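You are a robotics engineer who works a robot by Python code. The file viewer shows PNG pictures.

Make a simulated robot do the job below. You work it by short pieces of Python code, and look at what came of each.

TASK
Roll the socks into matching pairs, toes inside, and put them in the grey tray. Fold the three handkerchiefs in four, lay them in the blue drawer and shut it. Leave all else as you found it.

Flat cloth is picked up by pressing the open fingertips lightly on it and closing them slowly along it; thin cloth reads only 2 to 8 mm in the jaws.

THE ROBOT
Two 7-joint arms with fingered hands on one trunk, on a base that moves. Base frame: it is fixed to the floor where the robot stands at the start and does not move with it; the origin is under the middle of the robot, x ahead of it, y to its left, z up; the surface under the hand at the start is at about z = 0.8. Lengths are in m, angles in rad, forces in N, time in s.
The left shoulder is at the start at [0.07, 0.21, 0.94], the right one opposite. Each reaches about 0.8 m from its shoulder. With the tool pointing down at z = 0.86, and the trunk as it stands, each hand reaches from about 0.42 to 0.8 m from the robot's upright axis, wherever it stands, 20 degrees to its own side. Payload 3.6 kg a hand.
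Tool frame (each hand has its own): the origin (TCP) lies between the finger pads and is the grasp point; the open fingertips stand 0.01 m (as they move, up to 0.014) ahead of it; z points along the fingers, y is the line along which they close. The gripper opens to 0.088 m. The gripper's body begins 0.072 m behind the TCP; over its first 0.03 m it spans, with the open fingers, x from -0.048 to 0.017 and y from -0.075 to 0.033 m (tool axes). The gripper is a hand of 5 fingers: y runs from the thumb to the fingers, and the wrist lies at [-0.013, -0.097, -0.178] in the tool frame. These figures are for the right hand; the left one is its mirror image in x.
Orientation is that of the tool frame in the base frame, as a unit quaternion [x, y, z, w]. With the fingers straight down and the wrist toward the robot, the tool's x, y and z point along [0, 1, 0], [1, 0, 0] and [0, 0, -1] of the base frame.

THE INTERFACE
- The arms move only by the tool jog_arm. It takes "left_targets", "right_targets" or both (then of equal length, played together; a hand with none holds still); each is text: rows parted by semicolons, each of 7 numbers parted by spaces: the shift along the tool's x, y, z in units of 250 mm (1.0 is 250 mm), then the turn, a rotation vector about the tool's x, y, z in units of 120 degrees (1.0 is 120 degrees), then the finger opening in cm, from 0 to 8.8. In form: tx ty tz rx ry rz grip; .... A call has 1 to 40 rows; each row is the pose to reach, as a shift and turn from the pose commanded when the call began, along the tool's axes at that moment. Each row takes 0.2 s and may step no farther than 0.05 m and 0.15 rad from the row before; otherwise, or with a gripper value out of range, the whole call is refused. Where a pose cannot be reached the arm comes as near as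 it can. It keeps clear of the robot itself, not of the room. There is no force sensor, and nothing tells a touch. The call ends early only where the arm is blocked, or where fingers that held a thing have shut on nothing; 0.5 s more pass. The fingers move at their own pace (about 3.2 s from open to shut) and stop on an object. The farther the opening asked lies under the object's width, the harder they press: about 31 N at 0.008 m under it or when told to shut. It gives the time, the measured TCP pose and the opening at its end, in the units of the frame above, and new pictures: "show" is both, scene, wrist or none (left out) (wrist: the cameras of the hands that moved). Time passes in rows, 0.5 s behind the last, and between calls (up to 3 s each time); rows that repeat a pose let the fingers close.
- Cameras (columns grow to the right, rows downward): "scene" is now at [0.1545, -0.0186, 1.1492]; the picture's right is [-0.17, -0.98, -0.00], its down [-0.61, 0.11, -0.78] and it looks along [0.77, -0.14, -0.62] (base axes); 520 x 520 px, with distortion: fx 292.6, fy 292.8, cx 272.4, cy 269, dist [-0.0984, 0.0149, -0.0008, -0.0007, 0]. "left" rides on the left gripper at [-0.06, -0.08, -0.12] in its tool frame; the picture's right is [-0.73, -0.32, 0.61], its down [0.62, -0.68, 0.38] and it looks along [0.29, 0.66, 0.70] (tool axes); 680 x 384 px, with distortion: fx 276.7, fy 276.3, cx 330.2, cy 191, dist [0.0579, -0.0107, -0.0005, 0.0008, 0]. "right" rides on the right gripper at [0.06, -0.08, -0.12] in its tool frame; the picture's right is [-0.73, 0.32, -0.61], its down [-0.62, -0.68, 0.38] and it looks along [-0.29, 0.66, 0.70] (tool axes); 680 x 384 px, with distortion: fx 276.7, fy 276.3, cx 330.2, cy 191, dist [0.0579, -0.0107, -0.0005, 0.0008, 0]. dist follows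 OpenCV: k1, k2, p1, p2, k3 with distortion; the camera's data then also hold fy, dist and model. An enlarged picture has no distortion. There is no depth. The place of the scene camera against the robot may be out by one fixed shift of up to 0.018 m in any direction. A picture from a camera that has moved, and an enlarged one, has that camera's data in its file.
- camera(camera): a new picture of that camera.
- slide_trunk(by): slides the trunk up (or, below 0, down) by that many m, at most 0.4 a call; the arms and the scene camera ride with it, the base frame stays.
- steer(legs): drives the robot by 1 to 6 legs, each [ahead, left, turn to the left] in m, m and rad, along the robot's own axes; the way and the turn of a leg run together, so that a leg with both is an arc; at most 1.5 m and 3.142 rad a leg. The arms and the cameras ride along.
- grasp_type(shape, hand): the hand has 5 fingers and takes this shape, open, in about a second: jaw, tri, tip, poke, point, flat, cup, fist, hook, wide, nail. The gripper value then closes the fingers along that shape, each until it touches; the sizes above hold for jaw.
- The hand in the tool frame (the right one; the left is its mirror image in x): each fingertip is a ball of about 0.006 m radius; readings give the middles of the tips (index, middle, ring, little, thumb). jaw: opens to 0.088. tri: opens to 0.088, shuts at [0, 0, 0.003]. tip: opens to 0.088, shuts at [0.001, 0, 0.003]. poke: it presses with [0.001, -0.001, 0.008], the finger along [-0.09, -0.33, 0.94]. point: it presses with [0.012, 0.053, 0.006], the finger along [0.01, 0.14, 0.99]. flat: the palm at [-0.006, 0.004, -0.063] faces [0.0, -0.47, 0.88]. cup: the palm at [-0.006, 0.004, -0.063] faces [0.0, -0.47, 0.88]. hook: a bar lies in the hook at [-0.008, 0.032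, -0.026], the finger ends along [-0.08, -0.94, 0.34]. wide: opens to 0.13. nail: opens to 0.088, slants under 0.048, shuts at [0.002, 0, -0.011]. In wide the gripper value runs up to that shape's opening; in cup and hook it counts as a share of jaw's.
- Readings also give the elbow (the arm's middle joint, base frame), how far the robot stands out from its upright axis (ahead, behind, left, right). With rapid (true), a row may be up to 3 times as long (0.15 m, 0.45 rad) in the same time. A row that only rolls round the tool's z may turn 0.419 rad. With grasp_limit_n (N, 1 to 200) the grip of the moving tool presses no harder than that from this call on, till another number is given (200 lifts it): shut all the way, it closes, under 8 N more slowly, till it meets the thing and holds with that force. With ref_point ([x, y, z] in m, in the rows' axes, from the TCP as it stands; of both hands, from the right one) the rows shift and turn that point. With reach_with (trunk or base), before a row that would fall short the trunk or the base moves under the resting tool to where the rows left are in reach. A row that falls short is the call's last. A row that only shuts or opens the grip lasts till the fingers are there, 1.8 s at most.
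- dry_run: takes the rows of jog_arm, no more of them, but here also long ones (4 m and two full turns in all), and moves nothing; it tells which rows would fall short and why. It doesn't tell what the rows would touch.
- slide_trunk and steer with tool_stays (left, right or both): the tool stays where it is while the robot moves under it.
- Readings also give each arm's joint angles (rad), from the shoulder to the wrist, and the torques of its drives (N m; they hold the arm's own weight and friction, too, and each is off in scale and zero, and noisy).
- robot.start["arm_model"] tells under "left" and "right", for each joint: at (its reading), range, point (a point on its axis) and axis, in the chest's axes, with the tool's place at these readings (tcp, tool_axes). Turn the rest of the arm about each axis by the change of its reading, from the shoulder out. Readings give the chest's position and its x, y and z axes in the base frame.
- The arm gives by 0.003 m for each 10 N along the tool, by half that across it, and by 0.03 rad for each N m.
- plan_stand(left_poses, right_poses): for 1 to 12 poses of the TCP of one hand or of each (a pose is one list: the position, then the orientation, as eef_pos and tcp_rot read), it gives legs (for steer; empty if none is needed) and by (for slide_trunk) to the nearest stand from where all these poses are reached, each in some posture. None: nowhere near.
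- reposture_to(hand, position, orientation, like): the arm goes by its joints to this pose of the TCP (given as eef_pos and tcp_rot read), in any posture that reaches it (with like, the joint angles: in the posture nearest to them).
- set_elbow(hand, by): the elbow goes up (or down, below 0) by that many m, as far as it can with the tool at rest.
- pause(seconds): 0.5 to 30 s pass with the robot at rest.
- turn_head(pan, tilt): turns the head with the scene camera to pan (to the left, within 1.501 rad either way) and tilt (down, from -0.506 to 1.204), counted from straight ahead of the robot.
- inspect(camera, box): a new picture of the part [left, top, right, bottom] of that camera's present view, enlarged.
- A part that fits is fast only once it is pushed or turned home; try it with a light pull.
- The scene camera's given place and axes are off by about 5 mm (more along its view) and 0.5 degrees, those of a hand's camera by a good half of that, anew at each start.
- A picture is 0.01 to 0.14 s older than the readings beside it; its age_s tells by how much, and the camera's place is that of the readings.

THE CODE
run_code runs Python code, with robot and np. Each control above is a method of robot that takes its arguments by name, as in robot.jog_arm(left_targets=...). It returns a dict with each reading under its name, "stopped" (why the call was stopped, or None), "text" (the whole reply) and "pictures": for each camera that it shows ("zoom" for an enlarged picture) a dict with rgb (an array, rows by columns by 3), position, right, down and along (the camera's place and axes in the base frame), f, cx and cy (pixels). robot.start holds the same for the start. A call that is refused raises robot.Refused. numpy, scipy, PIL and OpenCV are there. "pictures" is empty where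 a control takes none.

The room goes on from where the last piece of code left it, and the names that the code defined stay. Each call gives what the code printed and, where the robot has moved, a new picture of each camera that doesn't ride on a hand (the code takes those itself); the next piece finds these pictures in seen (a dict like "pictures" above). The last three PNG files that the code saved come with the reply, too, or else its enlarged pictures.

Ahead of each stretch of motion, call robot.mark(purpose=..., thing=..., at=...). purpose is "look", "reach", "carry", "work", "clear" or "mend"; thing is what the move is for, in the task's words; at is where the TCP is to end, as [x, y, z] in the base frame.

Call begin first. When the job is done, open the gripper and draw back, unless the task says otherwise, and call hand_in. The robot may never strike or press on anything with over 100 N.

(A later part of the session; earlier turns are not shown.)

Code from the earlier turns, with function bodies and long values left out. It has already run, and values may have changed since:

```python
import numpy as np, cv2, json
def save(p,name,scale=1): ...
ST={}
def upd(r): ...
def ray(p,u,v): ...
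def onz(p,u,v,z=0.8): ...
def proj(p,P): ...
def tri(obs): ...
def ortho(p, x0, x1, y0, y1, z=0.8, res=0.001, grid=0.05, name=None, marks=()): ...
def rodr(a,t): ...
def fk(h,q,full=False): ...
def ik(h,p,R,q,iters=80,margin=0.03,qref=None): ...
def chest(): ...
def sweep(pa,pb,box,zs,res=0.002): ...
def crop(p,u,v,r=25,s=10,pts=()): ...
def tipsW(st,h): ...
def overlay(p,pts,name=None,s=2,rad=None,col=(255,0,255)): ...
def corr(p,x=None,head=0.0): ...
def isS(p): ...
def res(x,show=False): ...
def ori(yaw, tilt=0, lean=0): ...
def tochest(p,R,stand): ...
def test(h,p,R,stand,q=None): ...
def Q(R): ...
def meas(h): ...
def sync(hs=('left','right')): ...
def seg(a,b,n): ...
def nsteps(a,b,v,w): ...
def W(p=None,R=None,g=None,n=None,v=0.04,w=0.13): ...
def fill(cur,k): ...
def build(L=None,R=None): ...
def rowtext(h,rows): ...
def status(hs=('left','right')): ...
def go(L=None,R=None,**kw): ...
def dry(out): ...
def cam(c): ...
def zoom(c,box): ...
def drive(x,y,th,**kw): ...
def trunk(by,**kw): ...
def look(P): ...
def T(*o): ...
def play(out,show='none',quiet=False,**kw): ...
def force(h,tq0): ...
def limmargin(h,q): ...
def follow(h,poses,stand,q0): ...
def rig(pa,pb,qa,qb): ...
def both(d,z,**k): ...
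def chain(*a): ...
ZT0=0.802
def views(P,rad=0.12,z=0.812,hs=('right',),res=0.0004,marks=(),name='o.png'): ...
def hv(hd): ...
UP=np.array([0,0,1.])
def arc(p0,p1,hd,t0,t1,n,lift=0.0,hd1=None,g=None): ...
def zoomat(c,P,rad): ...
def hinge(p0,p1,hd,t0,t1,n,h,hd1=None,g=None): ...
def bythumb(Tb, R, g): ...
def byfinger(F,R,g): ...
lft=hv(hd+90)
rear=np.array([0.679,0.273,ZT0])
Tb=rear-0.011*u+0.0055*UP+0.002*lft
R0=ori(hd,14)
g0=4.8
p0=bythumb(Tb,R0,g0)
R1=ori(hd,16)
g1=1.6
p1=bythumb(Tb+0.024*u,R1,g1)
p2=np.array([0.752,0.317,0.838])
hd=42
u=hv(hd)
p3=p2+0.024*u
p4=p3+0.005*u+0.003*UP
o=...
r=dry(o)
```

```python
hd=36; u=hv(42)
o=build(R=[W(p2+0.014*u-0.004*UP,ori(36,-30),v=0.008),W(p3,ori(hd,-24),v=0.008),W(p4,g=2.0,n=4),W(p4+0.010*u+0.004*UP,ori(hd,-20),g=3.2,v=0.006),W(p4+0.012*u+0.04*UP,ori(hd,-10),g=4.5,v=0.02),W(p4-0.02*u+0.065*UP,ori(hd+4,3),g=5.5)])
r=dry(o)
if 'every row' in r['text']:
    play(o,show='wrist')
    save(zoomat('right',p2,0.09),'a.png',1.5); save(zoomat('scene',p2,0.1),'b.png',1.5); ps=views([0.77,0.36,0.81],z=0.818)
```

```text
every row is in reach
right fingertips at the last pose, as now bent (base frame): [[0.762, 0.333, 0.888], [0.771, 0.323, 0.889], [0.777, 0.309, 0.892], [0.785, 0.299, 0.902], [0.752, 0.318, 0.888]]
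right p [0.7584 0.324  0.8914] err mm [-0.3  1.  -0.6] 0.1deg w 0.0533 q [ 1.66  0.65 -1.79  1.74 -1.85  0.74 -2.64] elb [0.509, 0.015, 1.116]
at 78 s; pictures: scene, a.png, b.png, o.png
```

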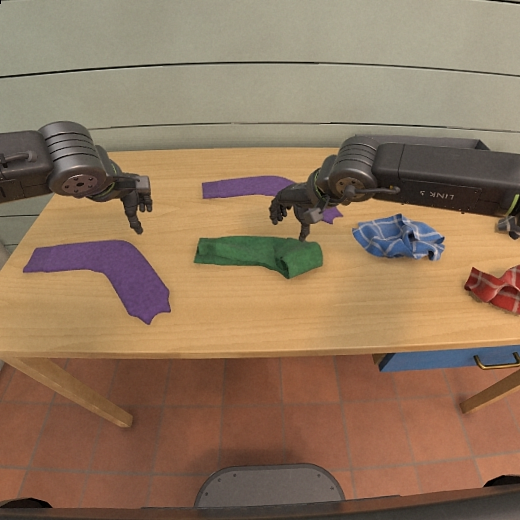

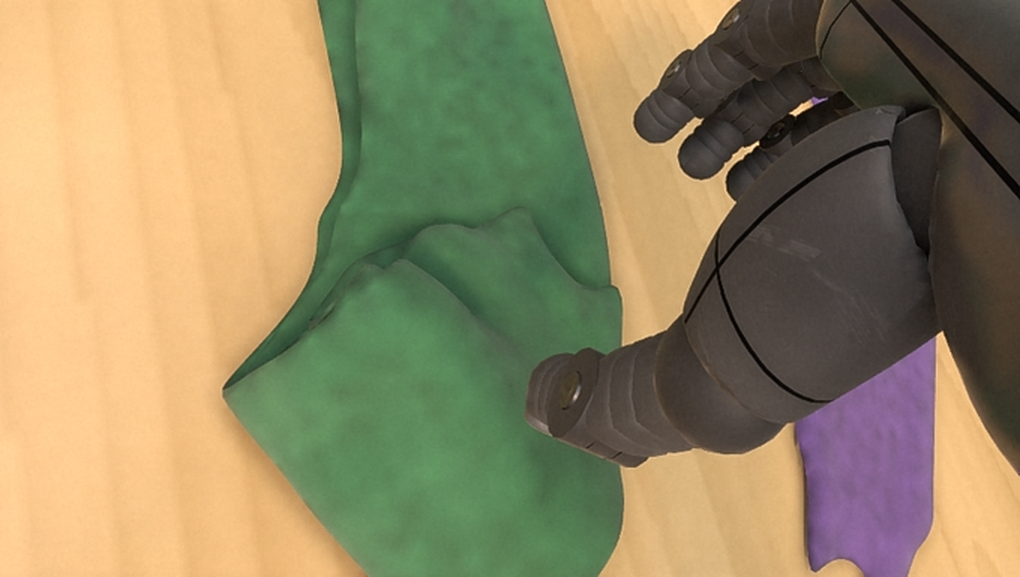

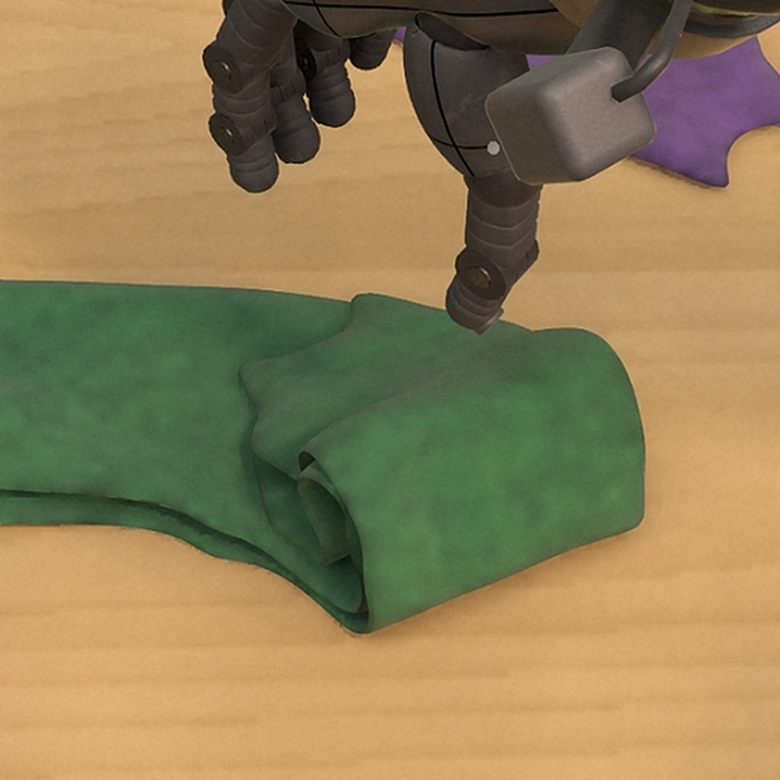

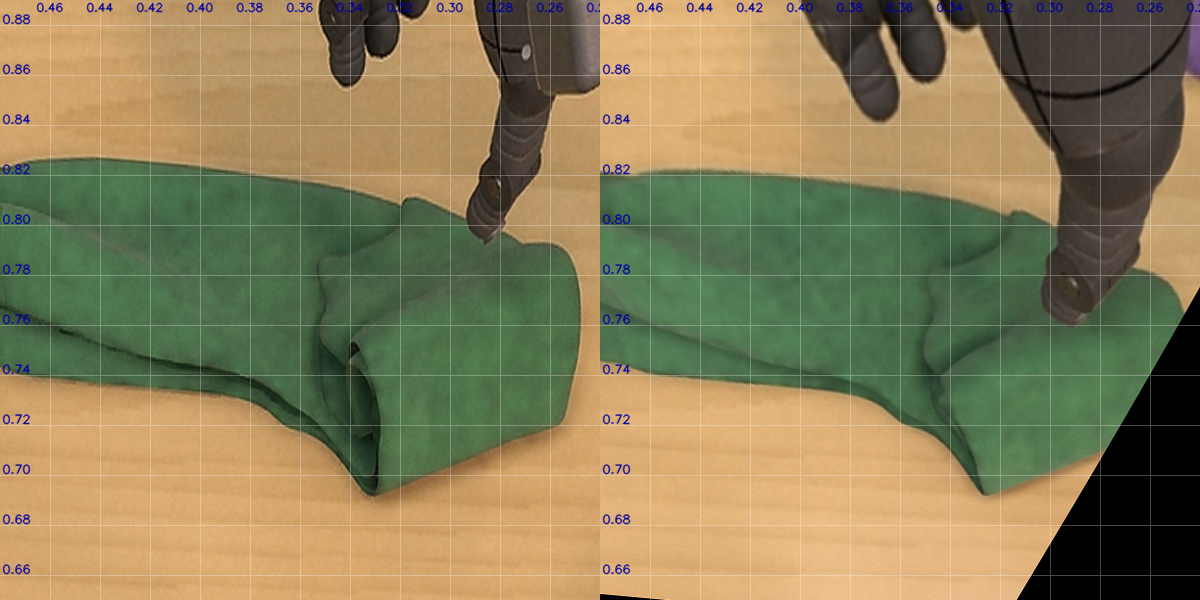

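```python
def flip(q):
    q=np.array(q,float); q[4]+=np.pi if q[4]<0 else -np.pi; q[5]*=-1; q[6]+=np.pi if q[6]<0 else -np.pi; return q
stations=[([0.73,0.30],30,0.02),([0.77,0.345],58,0.025),([0.785,0.41],82,0.03),([0.795,0.49],84,0.03)]
tl=[0,15,30,15,0,-15,-30,-45,-60,-75]
for br,q0 in(('now',ST['right_joint angles']),('flip',flip(ST['right_joint angles']))):
 for sx,sy,th in((0.2,0.41,-0.049),(0.3,0.45,-0.049),(0.3,0.6,-0.049),(0.28,0.2,0.5),(0.3,0.3,0.35)):
  for cz in(1.1,1.25):
    out=[]
    for xy,h_,dz in stations:
        Qs,E=follow('right',[([xy[0],xy[1],ZT0+dz],ori(h_,t)) for t in tl],(sx,sy,th,cz),q0)
        out.append(''.join('.' if e<0.003 else 'X' for e in E))
    print(br,sx,sy,th,cz,out)
```

```text
now 0.2 0.41 -0.049 1.1 ['........XX', 'X...XXXXXX', 'X...XXXXXX', 'X...XXXXXX']
now 0.2 0.41 -0.049 1.25 ['.......XXX', 'X...XXXXXX', 'X.X.XXXXXX', 'XXXXXXXXXX']
now 0.3 0.45 -0.049 1.1 ['.........X', '.....XXXXX', 'X...XXXXXX', 'X...XXXXXX']
now 0.3 0.45 -0.049 1.25 ['.........X', '......XXXX', 'X...XXXXXX', 'X...XXXXXX']
now 0.3 0.6 -0.049 1.1 ['..X.....XX', 'XX.XXXXXXX', 'XX.XXXXXXX', 'XX.XXXXXXX']
now 0.3 0.6 -0.049 1.25 ['........XX', 'X...XXXXXX', 'X...XXXXXX', 'X...XXXXXX']
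now 0.28 0.2 0.5 1.1 ['.XXX.....X', '........XX', '.....XXXXX', 'X...XXXXXX']
now 0.28 0.2 0.5 1.25 ['.XXX.....X', '........XX', '.....XXXXX', 'X...XXXXXX']
now 0.3 0.3 0.35 1.1 ['.XXX.....X', '.........X', 'X...XXXXXX', 'X...XXXXXX']
now 0.3 0.3 0.35 1.25 ['XXXXX.....', '........XX', '.....XXXXX', 'X...XXXXXX']
flip 0.2 0.41 -0.049 1.1 ['........XX', '........XX', '.......XXX', '......XXXX']
flip 0.2 0.41 -0.049 1.25 ['........XX', '.......XXX', '..X...XXXX', 'XXXXXXXXXX']
flip 0.3 0.45 -0.049 1.1 ['.........X', '.........X', '.........X', '........XX']
flip 0.3 0.45 -0.049 1.25 ['.........X', '.........X', '.........X', '........XX']
flip 0.3 0.6 -0.049 1.1 ['.........X', '.........X', '..........', '.........X']
flip 0.3 0.6 -0.049 1.25 ['.........X', '.........X', '..........', '.........X']
flip 0.28 0.2 0.5 1.1 ['....XXXXXX', '........XX', '........XX', '.......XXX']
flip 0.28 0.2 0.5 1.25 ['.........X', '........XX', '........XX', '......XXXX']
flip 0.3 0.3 0.35 1.1 ['.XXX.....X', '.........X', '.........X', '........XX']
flip 0.3 0.3 0.35 1.25 ['..........', '.........X', '.........X', '.......XXX']
at 78 s; pictures: none, as the robot has not moved
```

```python
robot.mark(purpose='reach',thing='green socks',at=[0.735,0.305,0.82])
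drive(0.30,0.53,-0.05)
stand=(ST['chest position'][0],ST['chest position'][1],ST['robot x, y, heading'][2],ST['chest position'][2])
tp=np.array([0.73,0.30,0.91]); tR=ori(30,10)
q,e1,e2=test('right',tp,tR,stand,flip(ST['right_joint angles'])); print(q,e1,e2)
r=upd(robot.reposture_to(hand='right',position=list(tp),orientation=Q(tR),like=list(q))); print(r['stopped']); sync(); status()
look([0.76,0.40,0.81])
save(zoomat('right',p2,0.09),'a.png',1.5); save(zoomat('scene',p2,0.1),'b.png',1.5); ps=views([0.77,0.36,0.81],z=0.818)
```

```text
stand [0.2923, 0.5296, -0.052] None
[ 1.7179  1.3734 -1.8505  2.3302  1.0734 -0.717   0.5974] 1.3186531155177377e-06 5.3506675156918475e-06
None
left p [0.8684 0.725  0.9288] err mm [0. 0. 0.] 0.0deg w 0.0488 q [ 2.02  0.92 -2.11  1.9   1.16 -0.98  1.17] elb [0.579, 0.953, 1.175]
right p [0.7305 0.2998 0.9105] err mm [0. 0. 0.] 0.0deg w 0.0536 q [ 1.64  1.38 -1.76  2.34  1.08 -0.74  0.59] elb [0.424, 0.016, 1.1]
at 85 s; pictures: scene, a.png, b.png, o.png
```

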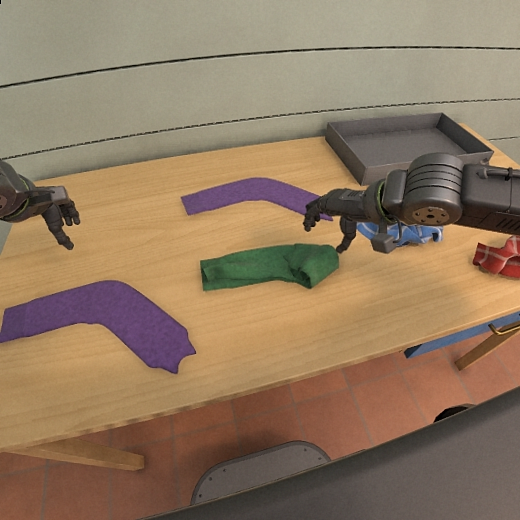

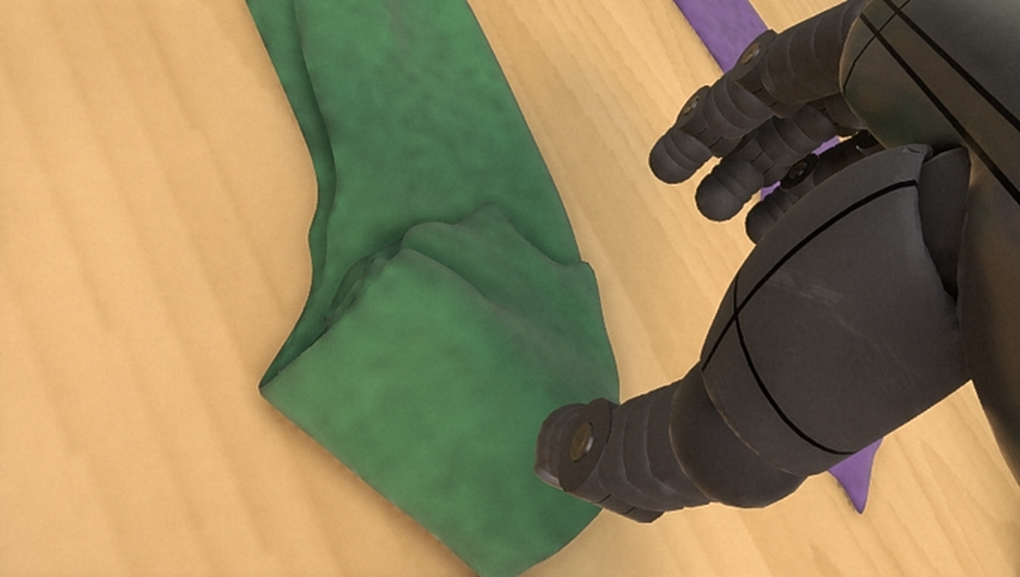

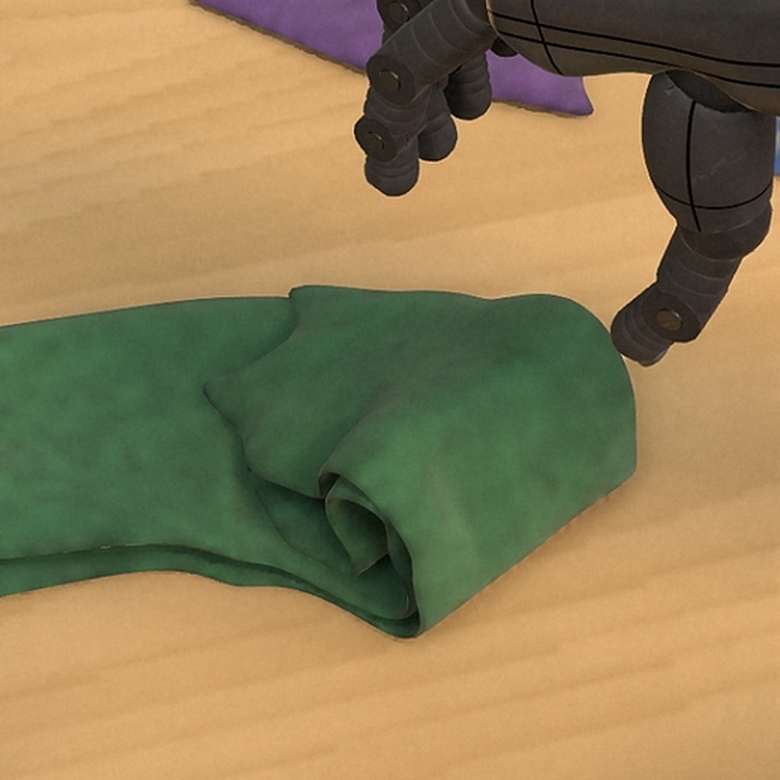

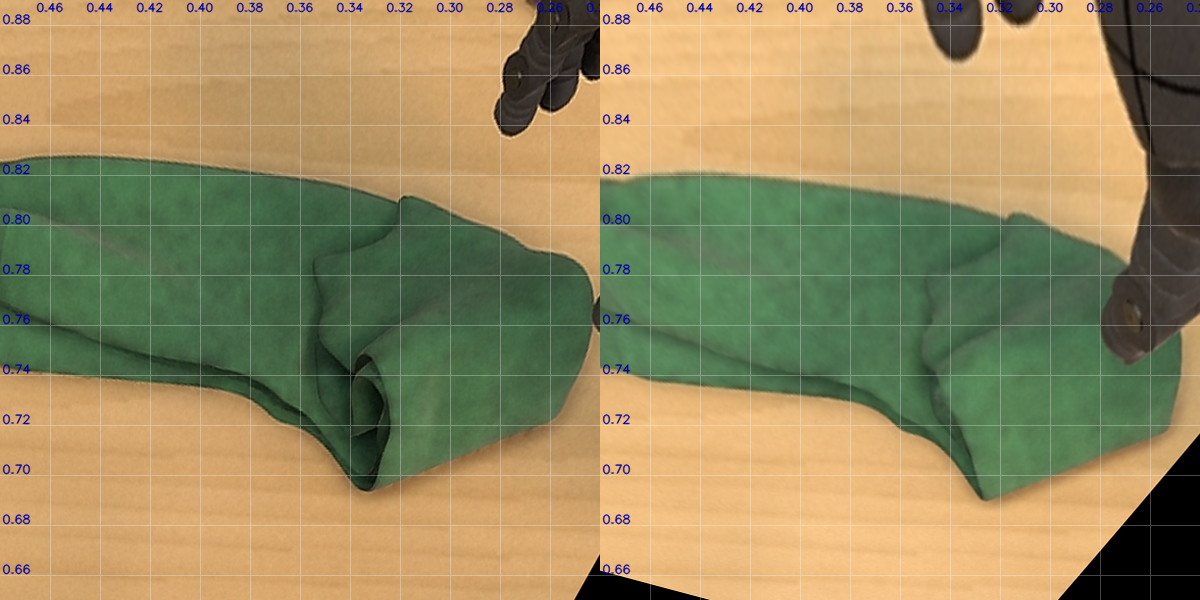

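```python
def grab(rear,hd,g0,g1,t0=10,t1=12,adv=None,lim=10,gend=0.8,pre=()):
    u=hv(hd); Tb=np.array([rear[0],rear[1],ZT0])-0.011*u+0.0055*UP
    R0=ori(hd,t0); p0=bythumb(Tb,R0,g0); R1=ori(hd,t1)
    adv=0.8*(g0-g1)/100 if adv is None else adv
    p1=bythumb(Tb+adv*u,R1,g1)
    o=build(R=list(pre)+[W(p0+0.035*UP,R0,g0),W(p0,v=0.012),W(p1,R1,g1,n=int((g0-g1)/0.5)+1),W(g=gend,n=2)])
    r=robot.dry_run(right_targets=rowtext('right',o['right'][:40]))
    if 'every row' not in r['text']: print(r['text']); raise RuntimeError('reach')
    play(o,show='wrist',grasp_limit_n=lim); return p1
robot.mark(purpose='work',thing='green socks',at=[0.772,0.35,0.83])
p1=grab([0.707,0.293],28,6.0,2.0,t0=9,t1=14)
print(np.array(ST['right_fingertips']))
save(zoom('right',[160,100,420,380]),'a.png',1.5); save(zoomat('scene',p1,0.1),'b.png',1.5)
```

```text
right p [0.7391 0.3107 0.8142] err mm [-0.2  0.6  0.8] 0.3deg w 0.017 q [ 1.29  1.29 -1.77  2.25  0.45 -0.56  0.99] elb [0.444, 0.024, 1.062]
[[ 0.0051  0.0136  0.0033]
 [-0.0093  0.0137  0.0023]
 [-0.0239  0.0109  0.0008]
 [-0.0366  0.0118 -0.0102]
 [ 0.0009 -0.008  -0.0001]]
at 89 s; pictures: scene, a.png, b.png
```

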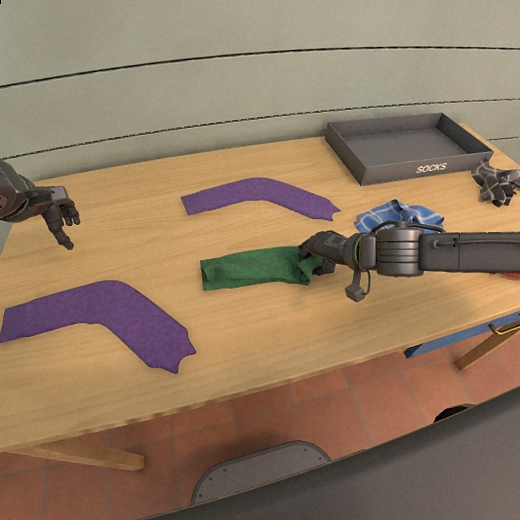

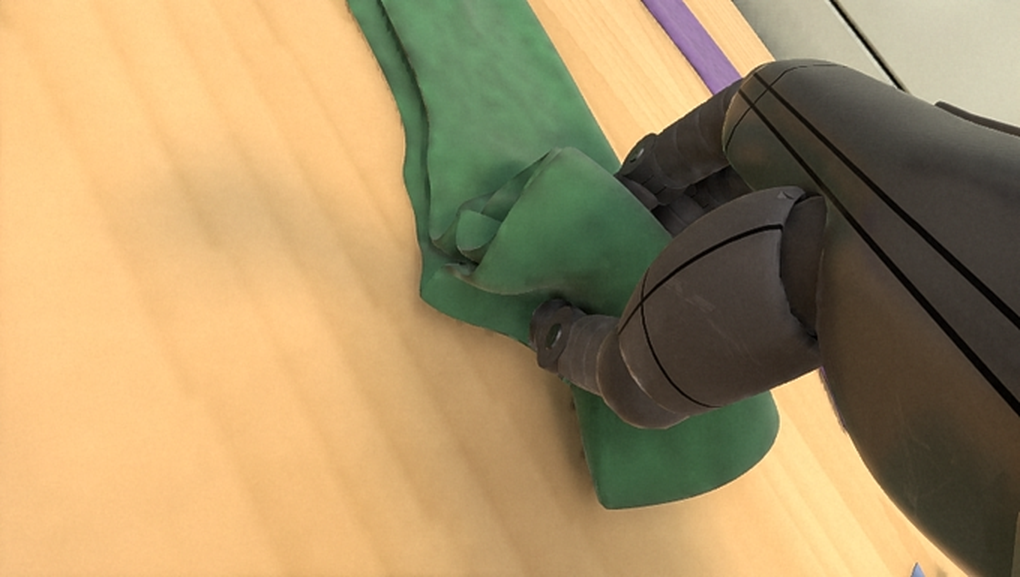

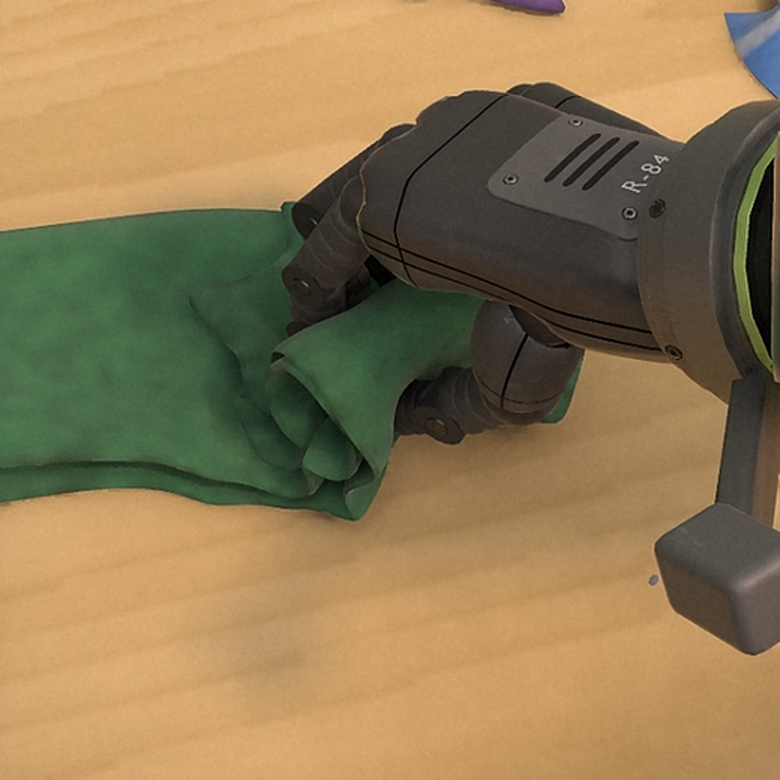

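```python
def run(o,**k):
    h=list(o); r=robot.dry_run(**{x+'_targets':rowtext(x,[o[x][i] for i in np.unique(np.linspace(0,len(o[x])-1,min(len(o[x]),40)).round().astype(int))]) for x in h})
    if 'every row' not in r['text']: print(r['text']); raise RuntimeError('reach')
    return play(o,**k)
p2=np.array([0.768,0.340,0.836])
run(build(R=hinge(p1,p2,28,14,-55,11,0.016,hd1=58)),show='wrist')
save(zoom('right',[160,100,420,380]),'a.png',1.5); save(zoomat('scene',p2,0.1),'b.png',1.5)
```

```text
right p [0.7678 0.3405 0.8356] err mm [-0.2  0.5 -0.4] 0.2deg w 0.0115 q [ 1.82  0.33 -2.22  1.45  1.88 -1.36 -0.1 ] elb [0.641, 0.224, 1.155]
at 93 s; pictures: scene, a.png, b.png
```

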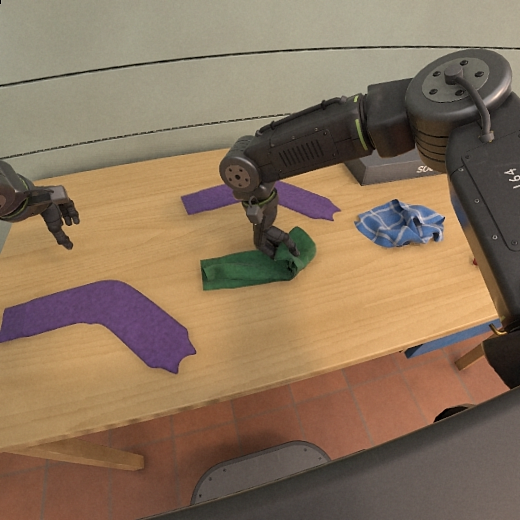

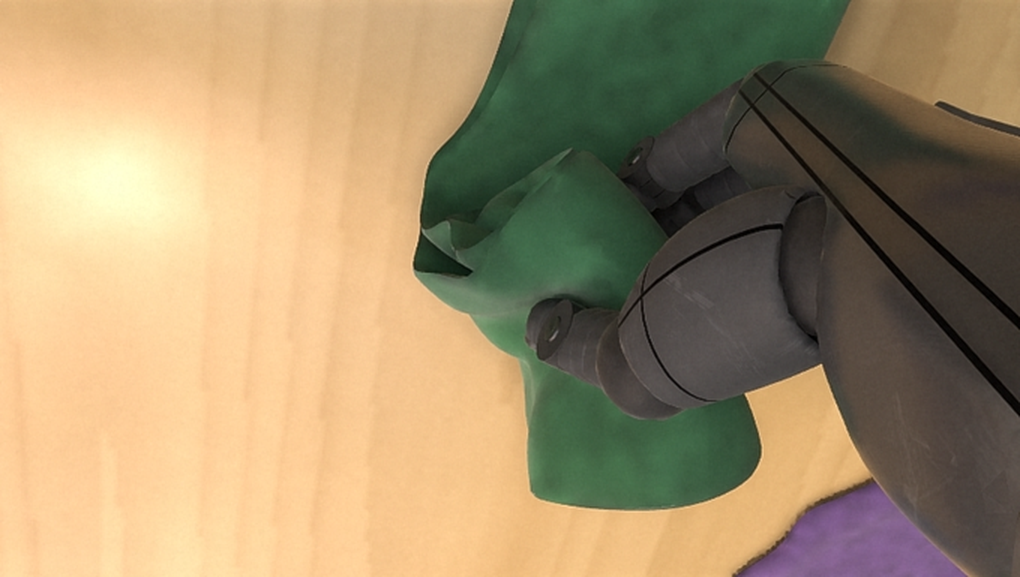

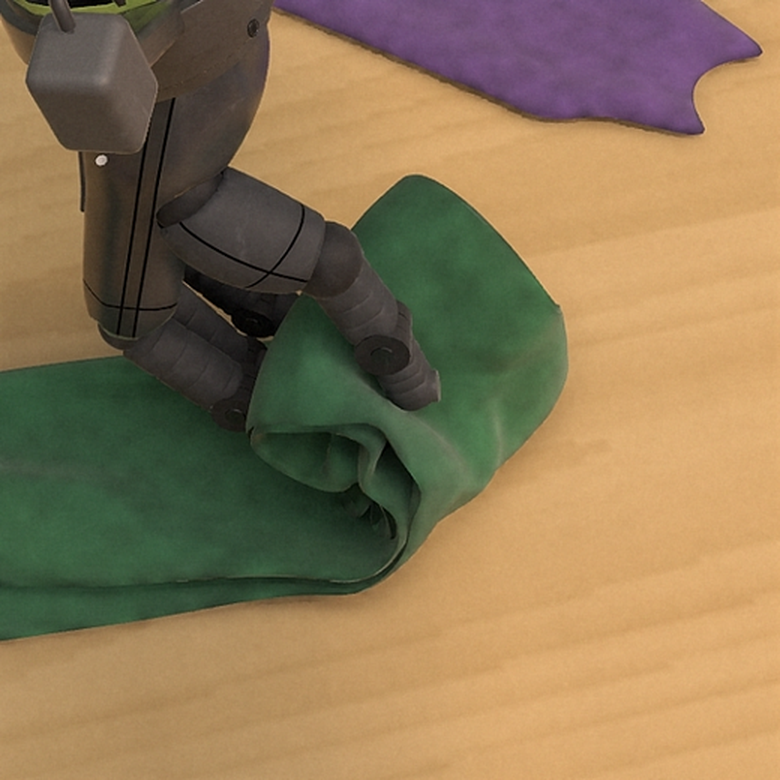

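```python
def release(p,hd,t,g,fwd=0.012,zth=0.830,gopen=4.6,hd1=None,push=0.006,up=0.055):
    hd1=hd if hd1 is None else hd1
    u=hv(hd1); R=ori(hd,t); Tb=p-R[:,1]*(g/200+0.0065)+R[:,2]*0.002
    T1=Tb+fwd*u; T1[2]=max(zth+0.006,Tb[2]-0.008)
    R1=ori(hd1,t+10); ks=[W(bythumb(T1,R1,g),R1,v=0.008)]
    N=7
    for i in range(1,N+1):
        s=i/N; gg=g+(gopen-g)*s; Rr=ori(hd1,(t+10)*(1-s)+(-6)*s); Tt=T1+push*s*u; Tt[2]=T1[2]+(zth-T1[2])*s
        ks.append(W(bythumb(Tt,Rr,gg),Rr,gg+0.3,w=0.149))
    pe=ks[-1]['p']
    ks+=[W(pe+0.02*UP,v=0.012),W(pe-0.01*u+up*UP,ori(hd1,5),g=gopen+1.2)]
    return ks
run(build(R=release(p2,58,-55,1.15,hd1=64)),show='wrist')
c=np.array([0.775,0.36,0.82])
save(zoomat('right',c,0.09),'a.png',1.5); save(zoomat('scene',c,0.1),'b.png',1.5); ps=views([0.78,0.40,0.81],z=0.818)
```

```text
right p [0.7795 0.3667 0.8833] err mm [-0.4  0.3 -0.6] 0.4deg w 0.0577 q [ 1.74  0.98 -1.93  1.91  1.88 -0.64 -0.43] elb [0.532, 0.066, 1.122]
at 97 s; pictures: scene, a.png, b.png, o.png
```

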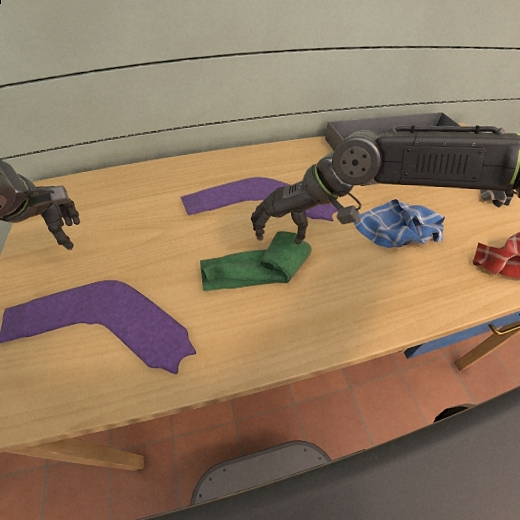

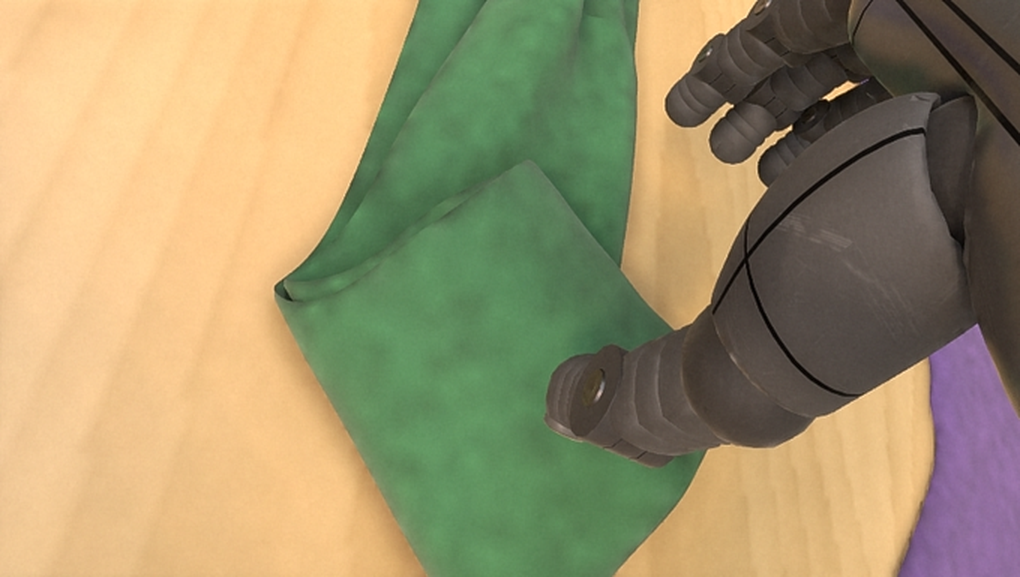

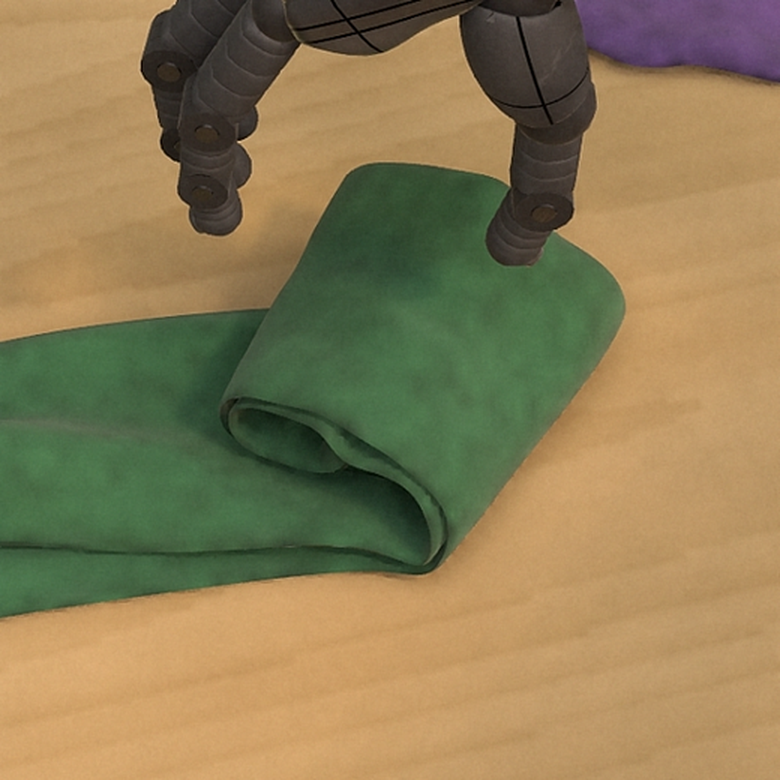

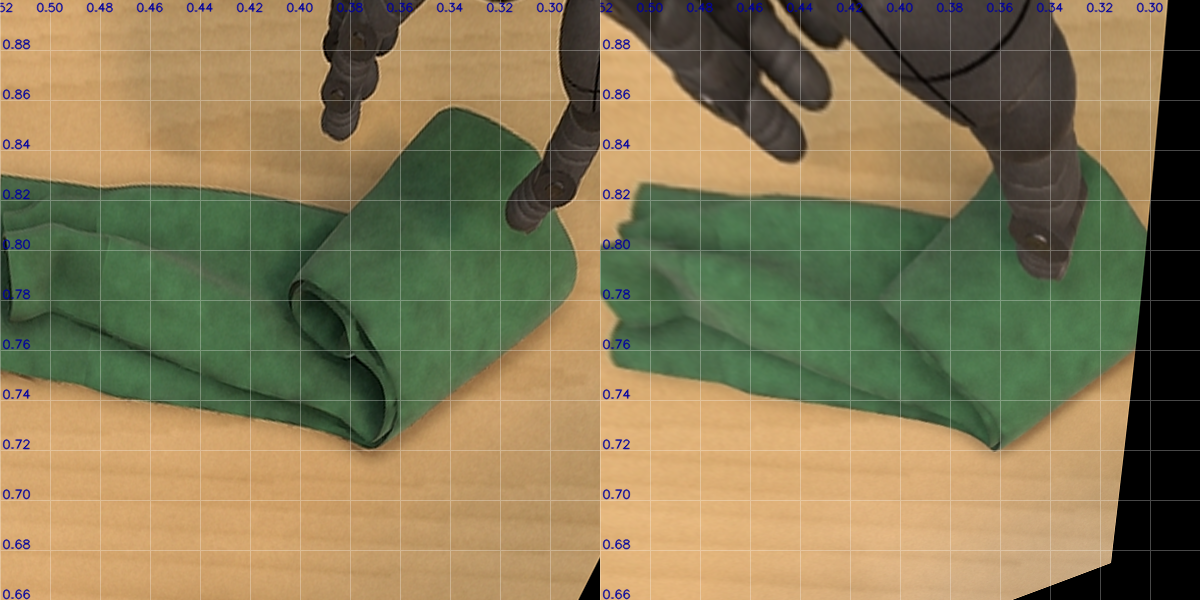

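```python
robot.mark(purpose='work',thing='green socks',at=[0.772,0.415,0.835])
p1=grab([0.747,0.333],44,7.2,2.4,t0=7,t1=14)
save(zoomat('scene',p1,0.1),'a.png',1.2)
p2=np.array([0.774,0.405,0.838])
run(build(R=hinge(p1,p2,44,14,-58,12,0.016,hd1=88)),show='wrist')
save(zoom('right',[160,100,420,380]),'b.png',1.5); save(zoomat('scene',p2,0.1),'c.png',1.5)
```

```text
right p [0.7785 0.3645 0.8146] err mm [-0.8  0.3  0.7] 0.4deg w 0.0204 q [ 1.51  1.06 -1.96  2.04  0.83 -0.35  0.6 ] elb [0.512, 0.053, 1.078]
right p [0.7739 0.4055 0.8372] err mm [-0.1  0.5 -0.8] 0.2deg w 0.0137 q [ 1.83  0.11 -2.22  1.48  1.79 -1.35 -0.35] elb [0.653, 0.289, 1.161]
at 105 s; pictures: scene, a.png, b.png, c.png
```

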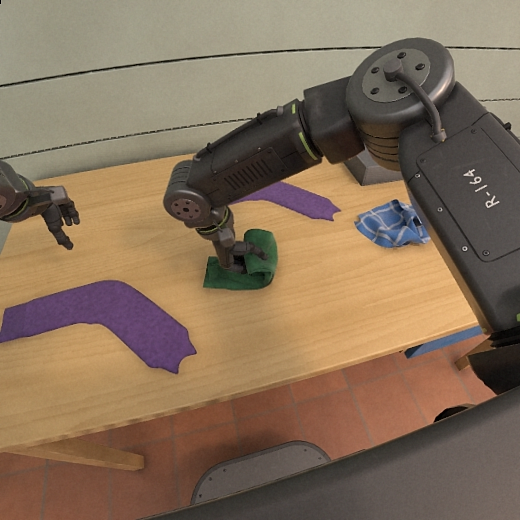

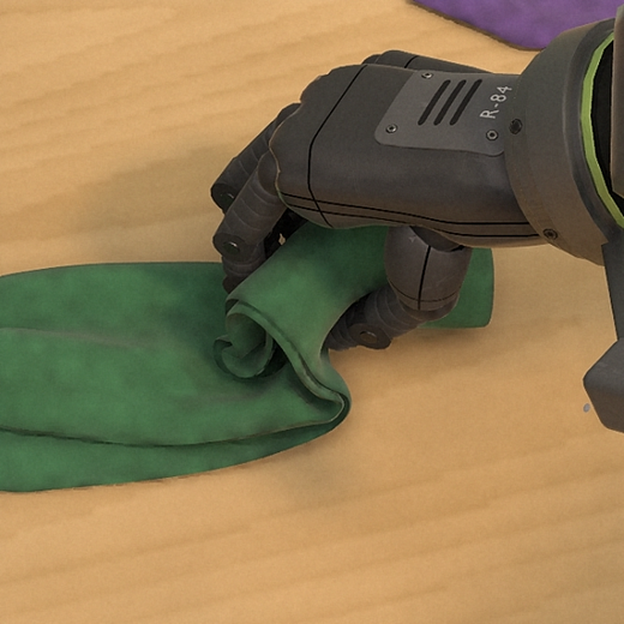

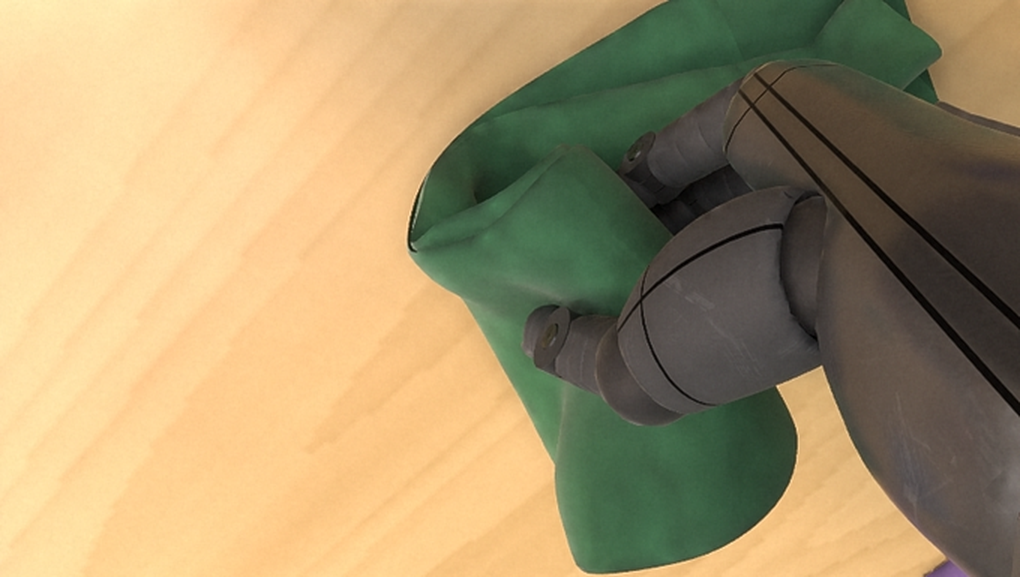

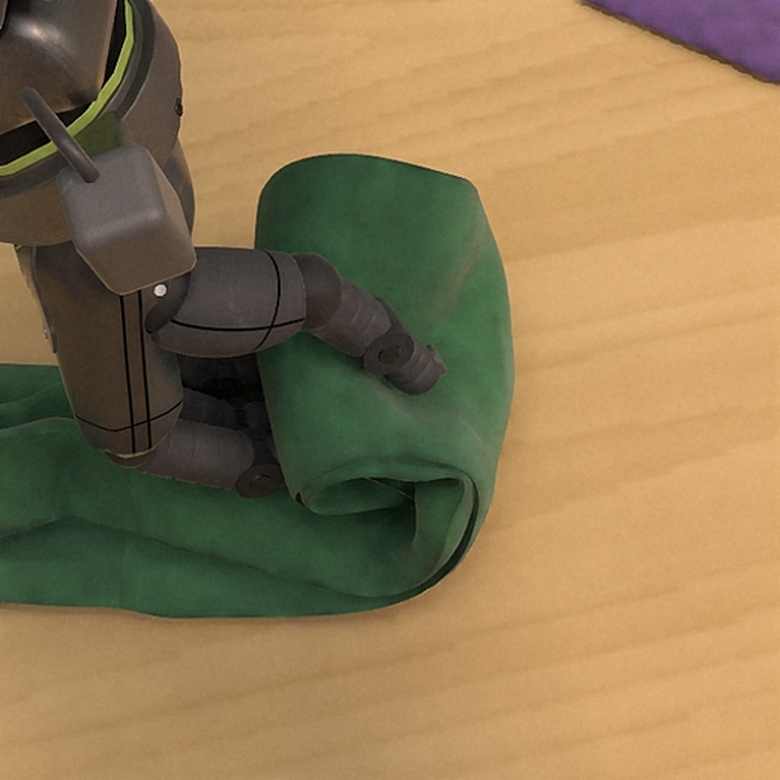

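```python
run(build(R=release(p2+[-0.006,0,0],88,-58,1.37,fwd=0.008,zth=0.833,hd1=88,gopen=4.8)),show='wrist')
c=np.array([0.775,0.43,0.82])
save(zoomat('right',c,0.09),'a.png',1.5); save(zoomat('scene',c,0.1),'b.png',1.5); ps=views([0.78,0.43,0.81],z=0.818)
```

```text
right p [0.7681 0.4305 0.8866] err mm [-0.8 -0.3 -0.2] 0.2deg w 0.0588 q [ 1.64  0.79 -1.79  1.78  2.12 -0.83 -0.87] elb [0.578, 0.106, 1.108]
at 112 s; pictures: scene, a.png, b.png, o.png
```

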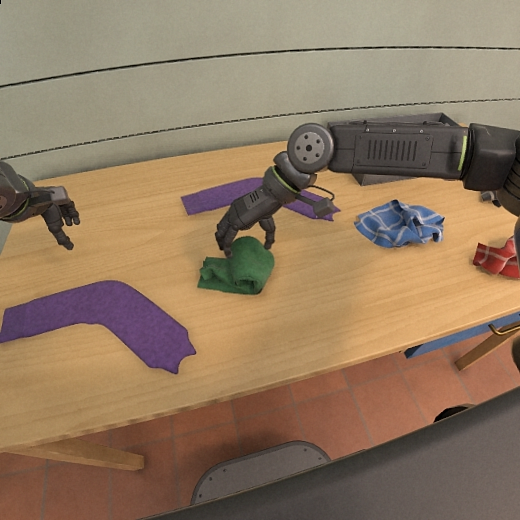

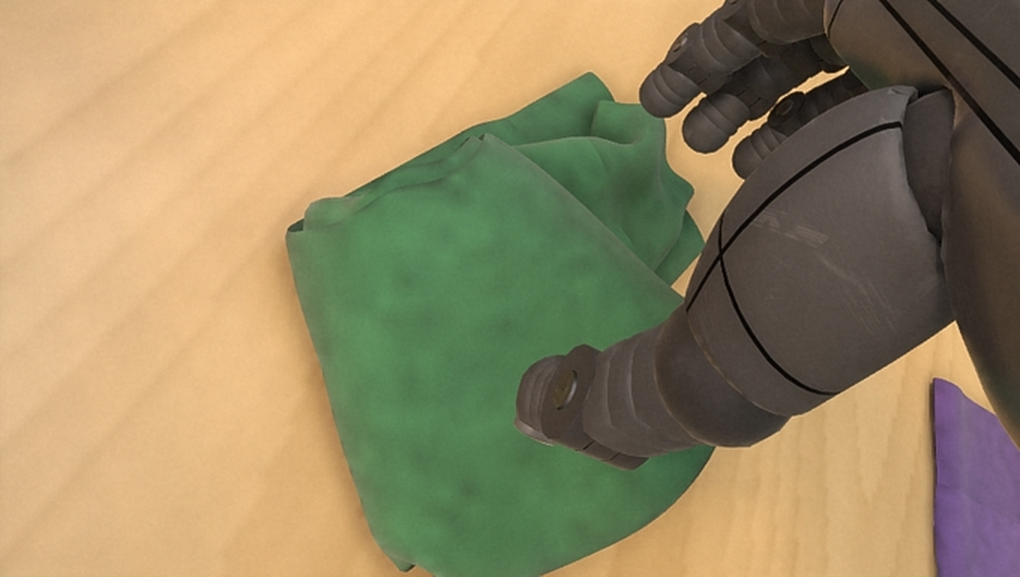

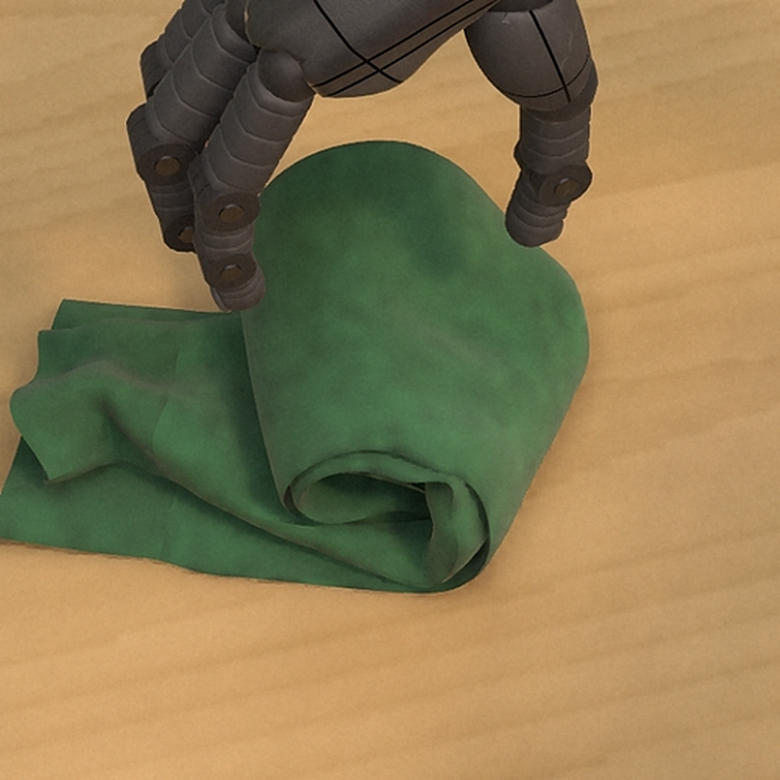

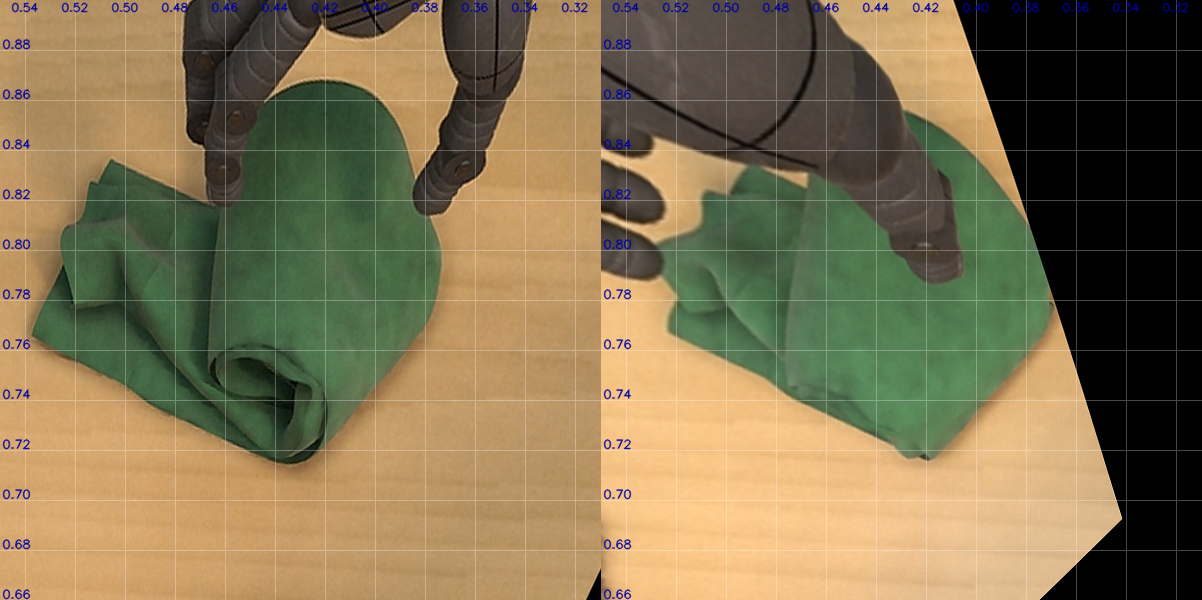

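```python
robot.mark(purpose='work',thing='green socks',at=[0.785,0.47,0.838])
p1=grab([0.760,0.391],72,7.9,2.8,t0=7,t1=16)
save(zoomat('scene',p1,0.1),'a.png',1.2)
p2=np.array([0.783,0.478,0.840])
run(build(R=hinge(p1,p2,72,16,-60,12,0.014,hd1=76)),show='wrist')
save(zoom('right',[160,100,420,380]),'b.png',1.5); save(zoomat('scene',p2,0.1),'c.png',1.5)
```

```text
right p [0.7748 0.4366 0.8149] err mm [-0.3 -1.  -0.2] 0.5deg w 0.0163 q [ 1.43  0.86 -1.83  1.83  2.   -0.41 -0.77] elb [0.559, 0.09, 1.059]
right p [0.7821 0.4785 0.8388] err mm [-0.9  0.5 -1.2] 0.2deg w 0.0096 q [ 1.81 -0.19 -2.32  1.11  2.08 -1.4  -0.31] elb [0.65, 0.378, 1.15]
at 120 s; pictures: scene, a.png, b.png, c.png
```

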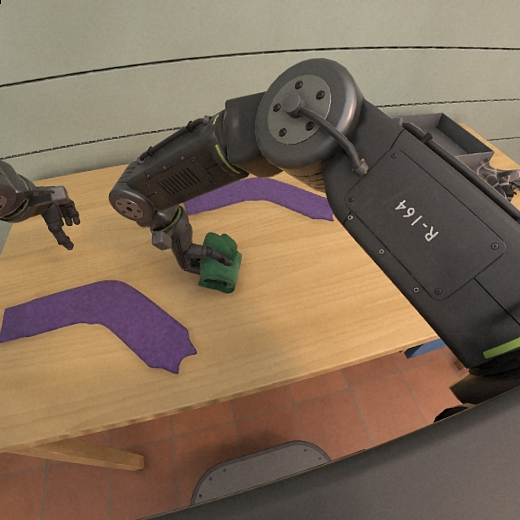

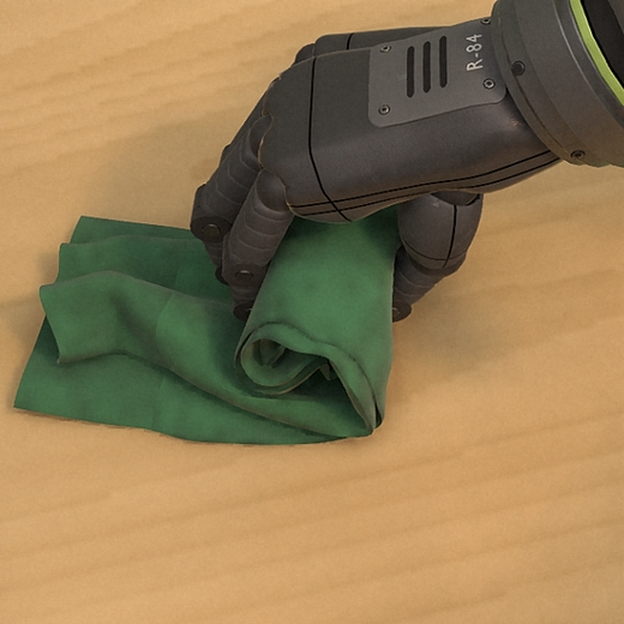

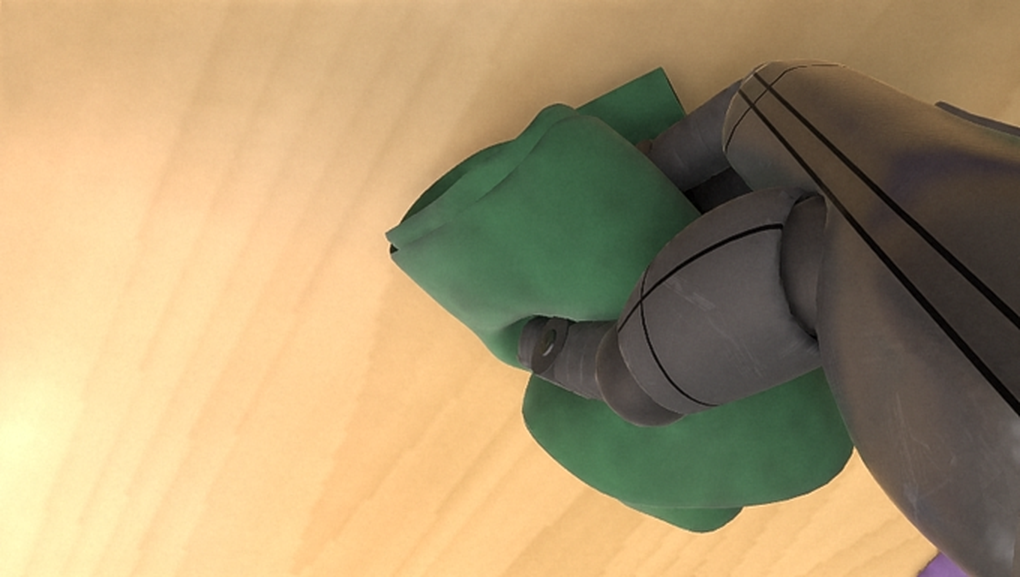

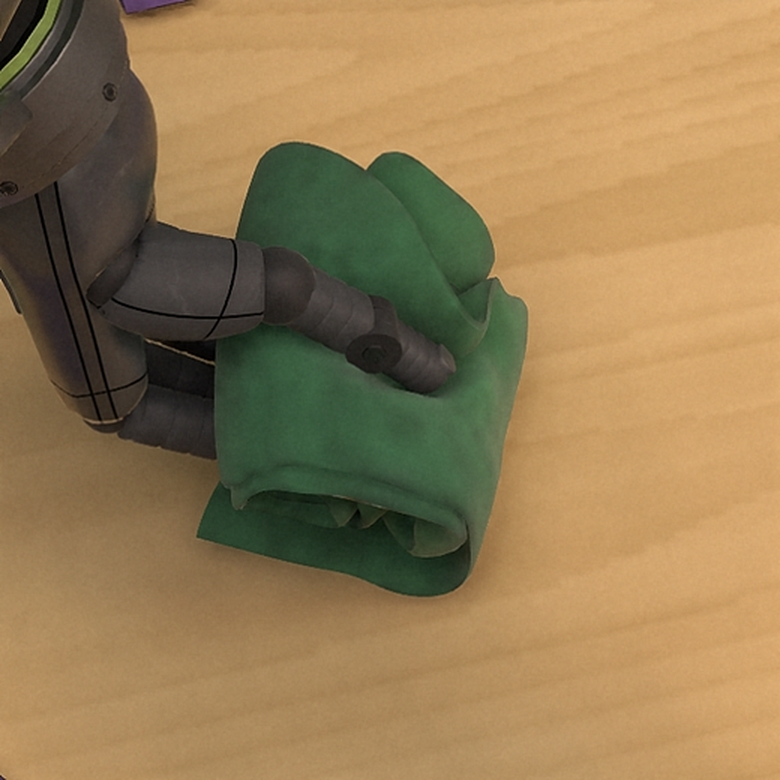

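```python
run(build(R=release(p2,76,-60,1.0,fwd=0.006,zth=0.834,hd1=76,gopen=5.0)),show='wrist')
c=np.array([0.79,0.49,0.82])
save(zoomat('right',c,0.1),'a.png',1.5); save(zoomat('scene',c,0.1),'b.png',1.5); ps=views([0.79,0.49,0.81],z=0.818)
```

```text
right p [0.7883 0.5035 0.8868] err mm [-1.   0.2 -0.9] 0.2deg w 0.0603 q [ 1.65  0.6  -1.81  1.76  1.85 -0.66 -0.37] elb [0.613, 0.151, 1.116]
at 124 s; pictures: scene, a.png, b.png, o.png
```

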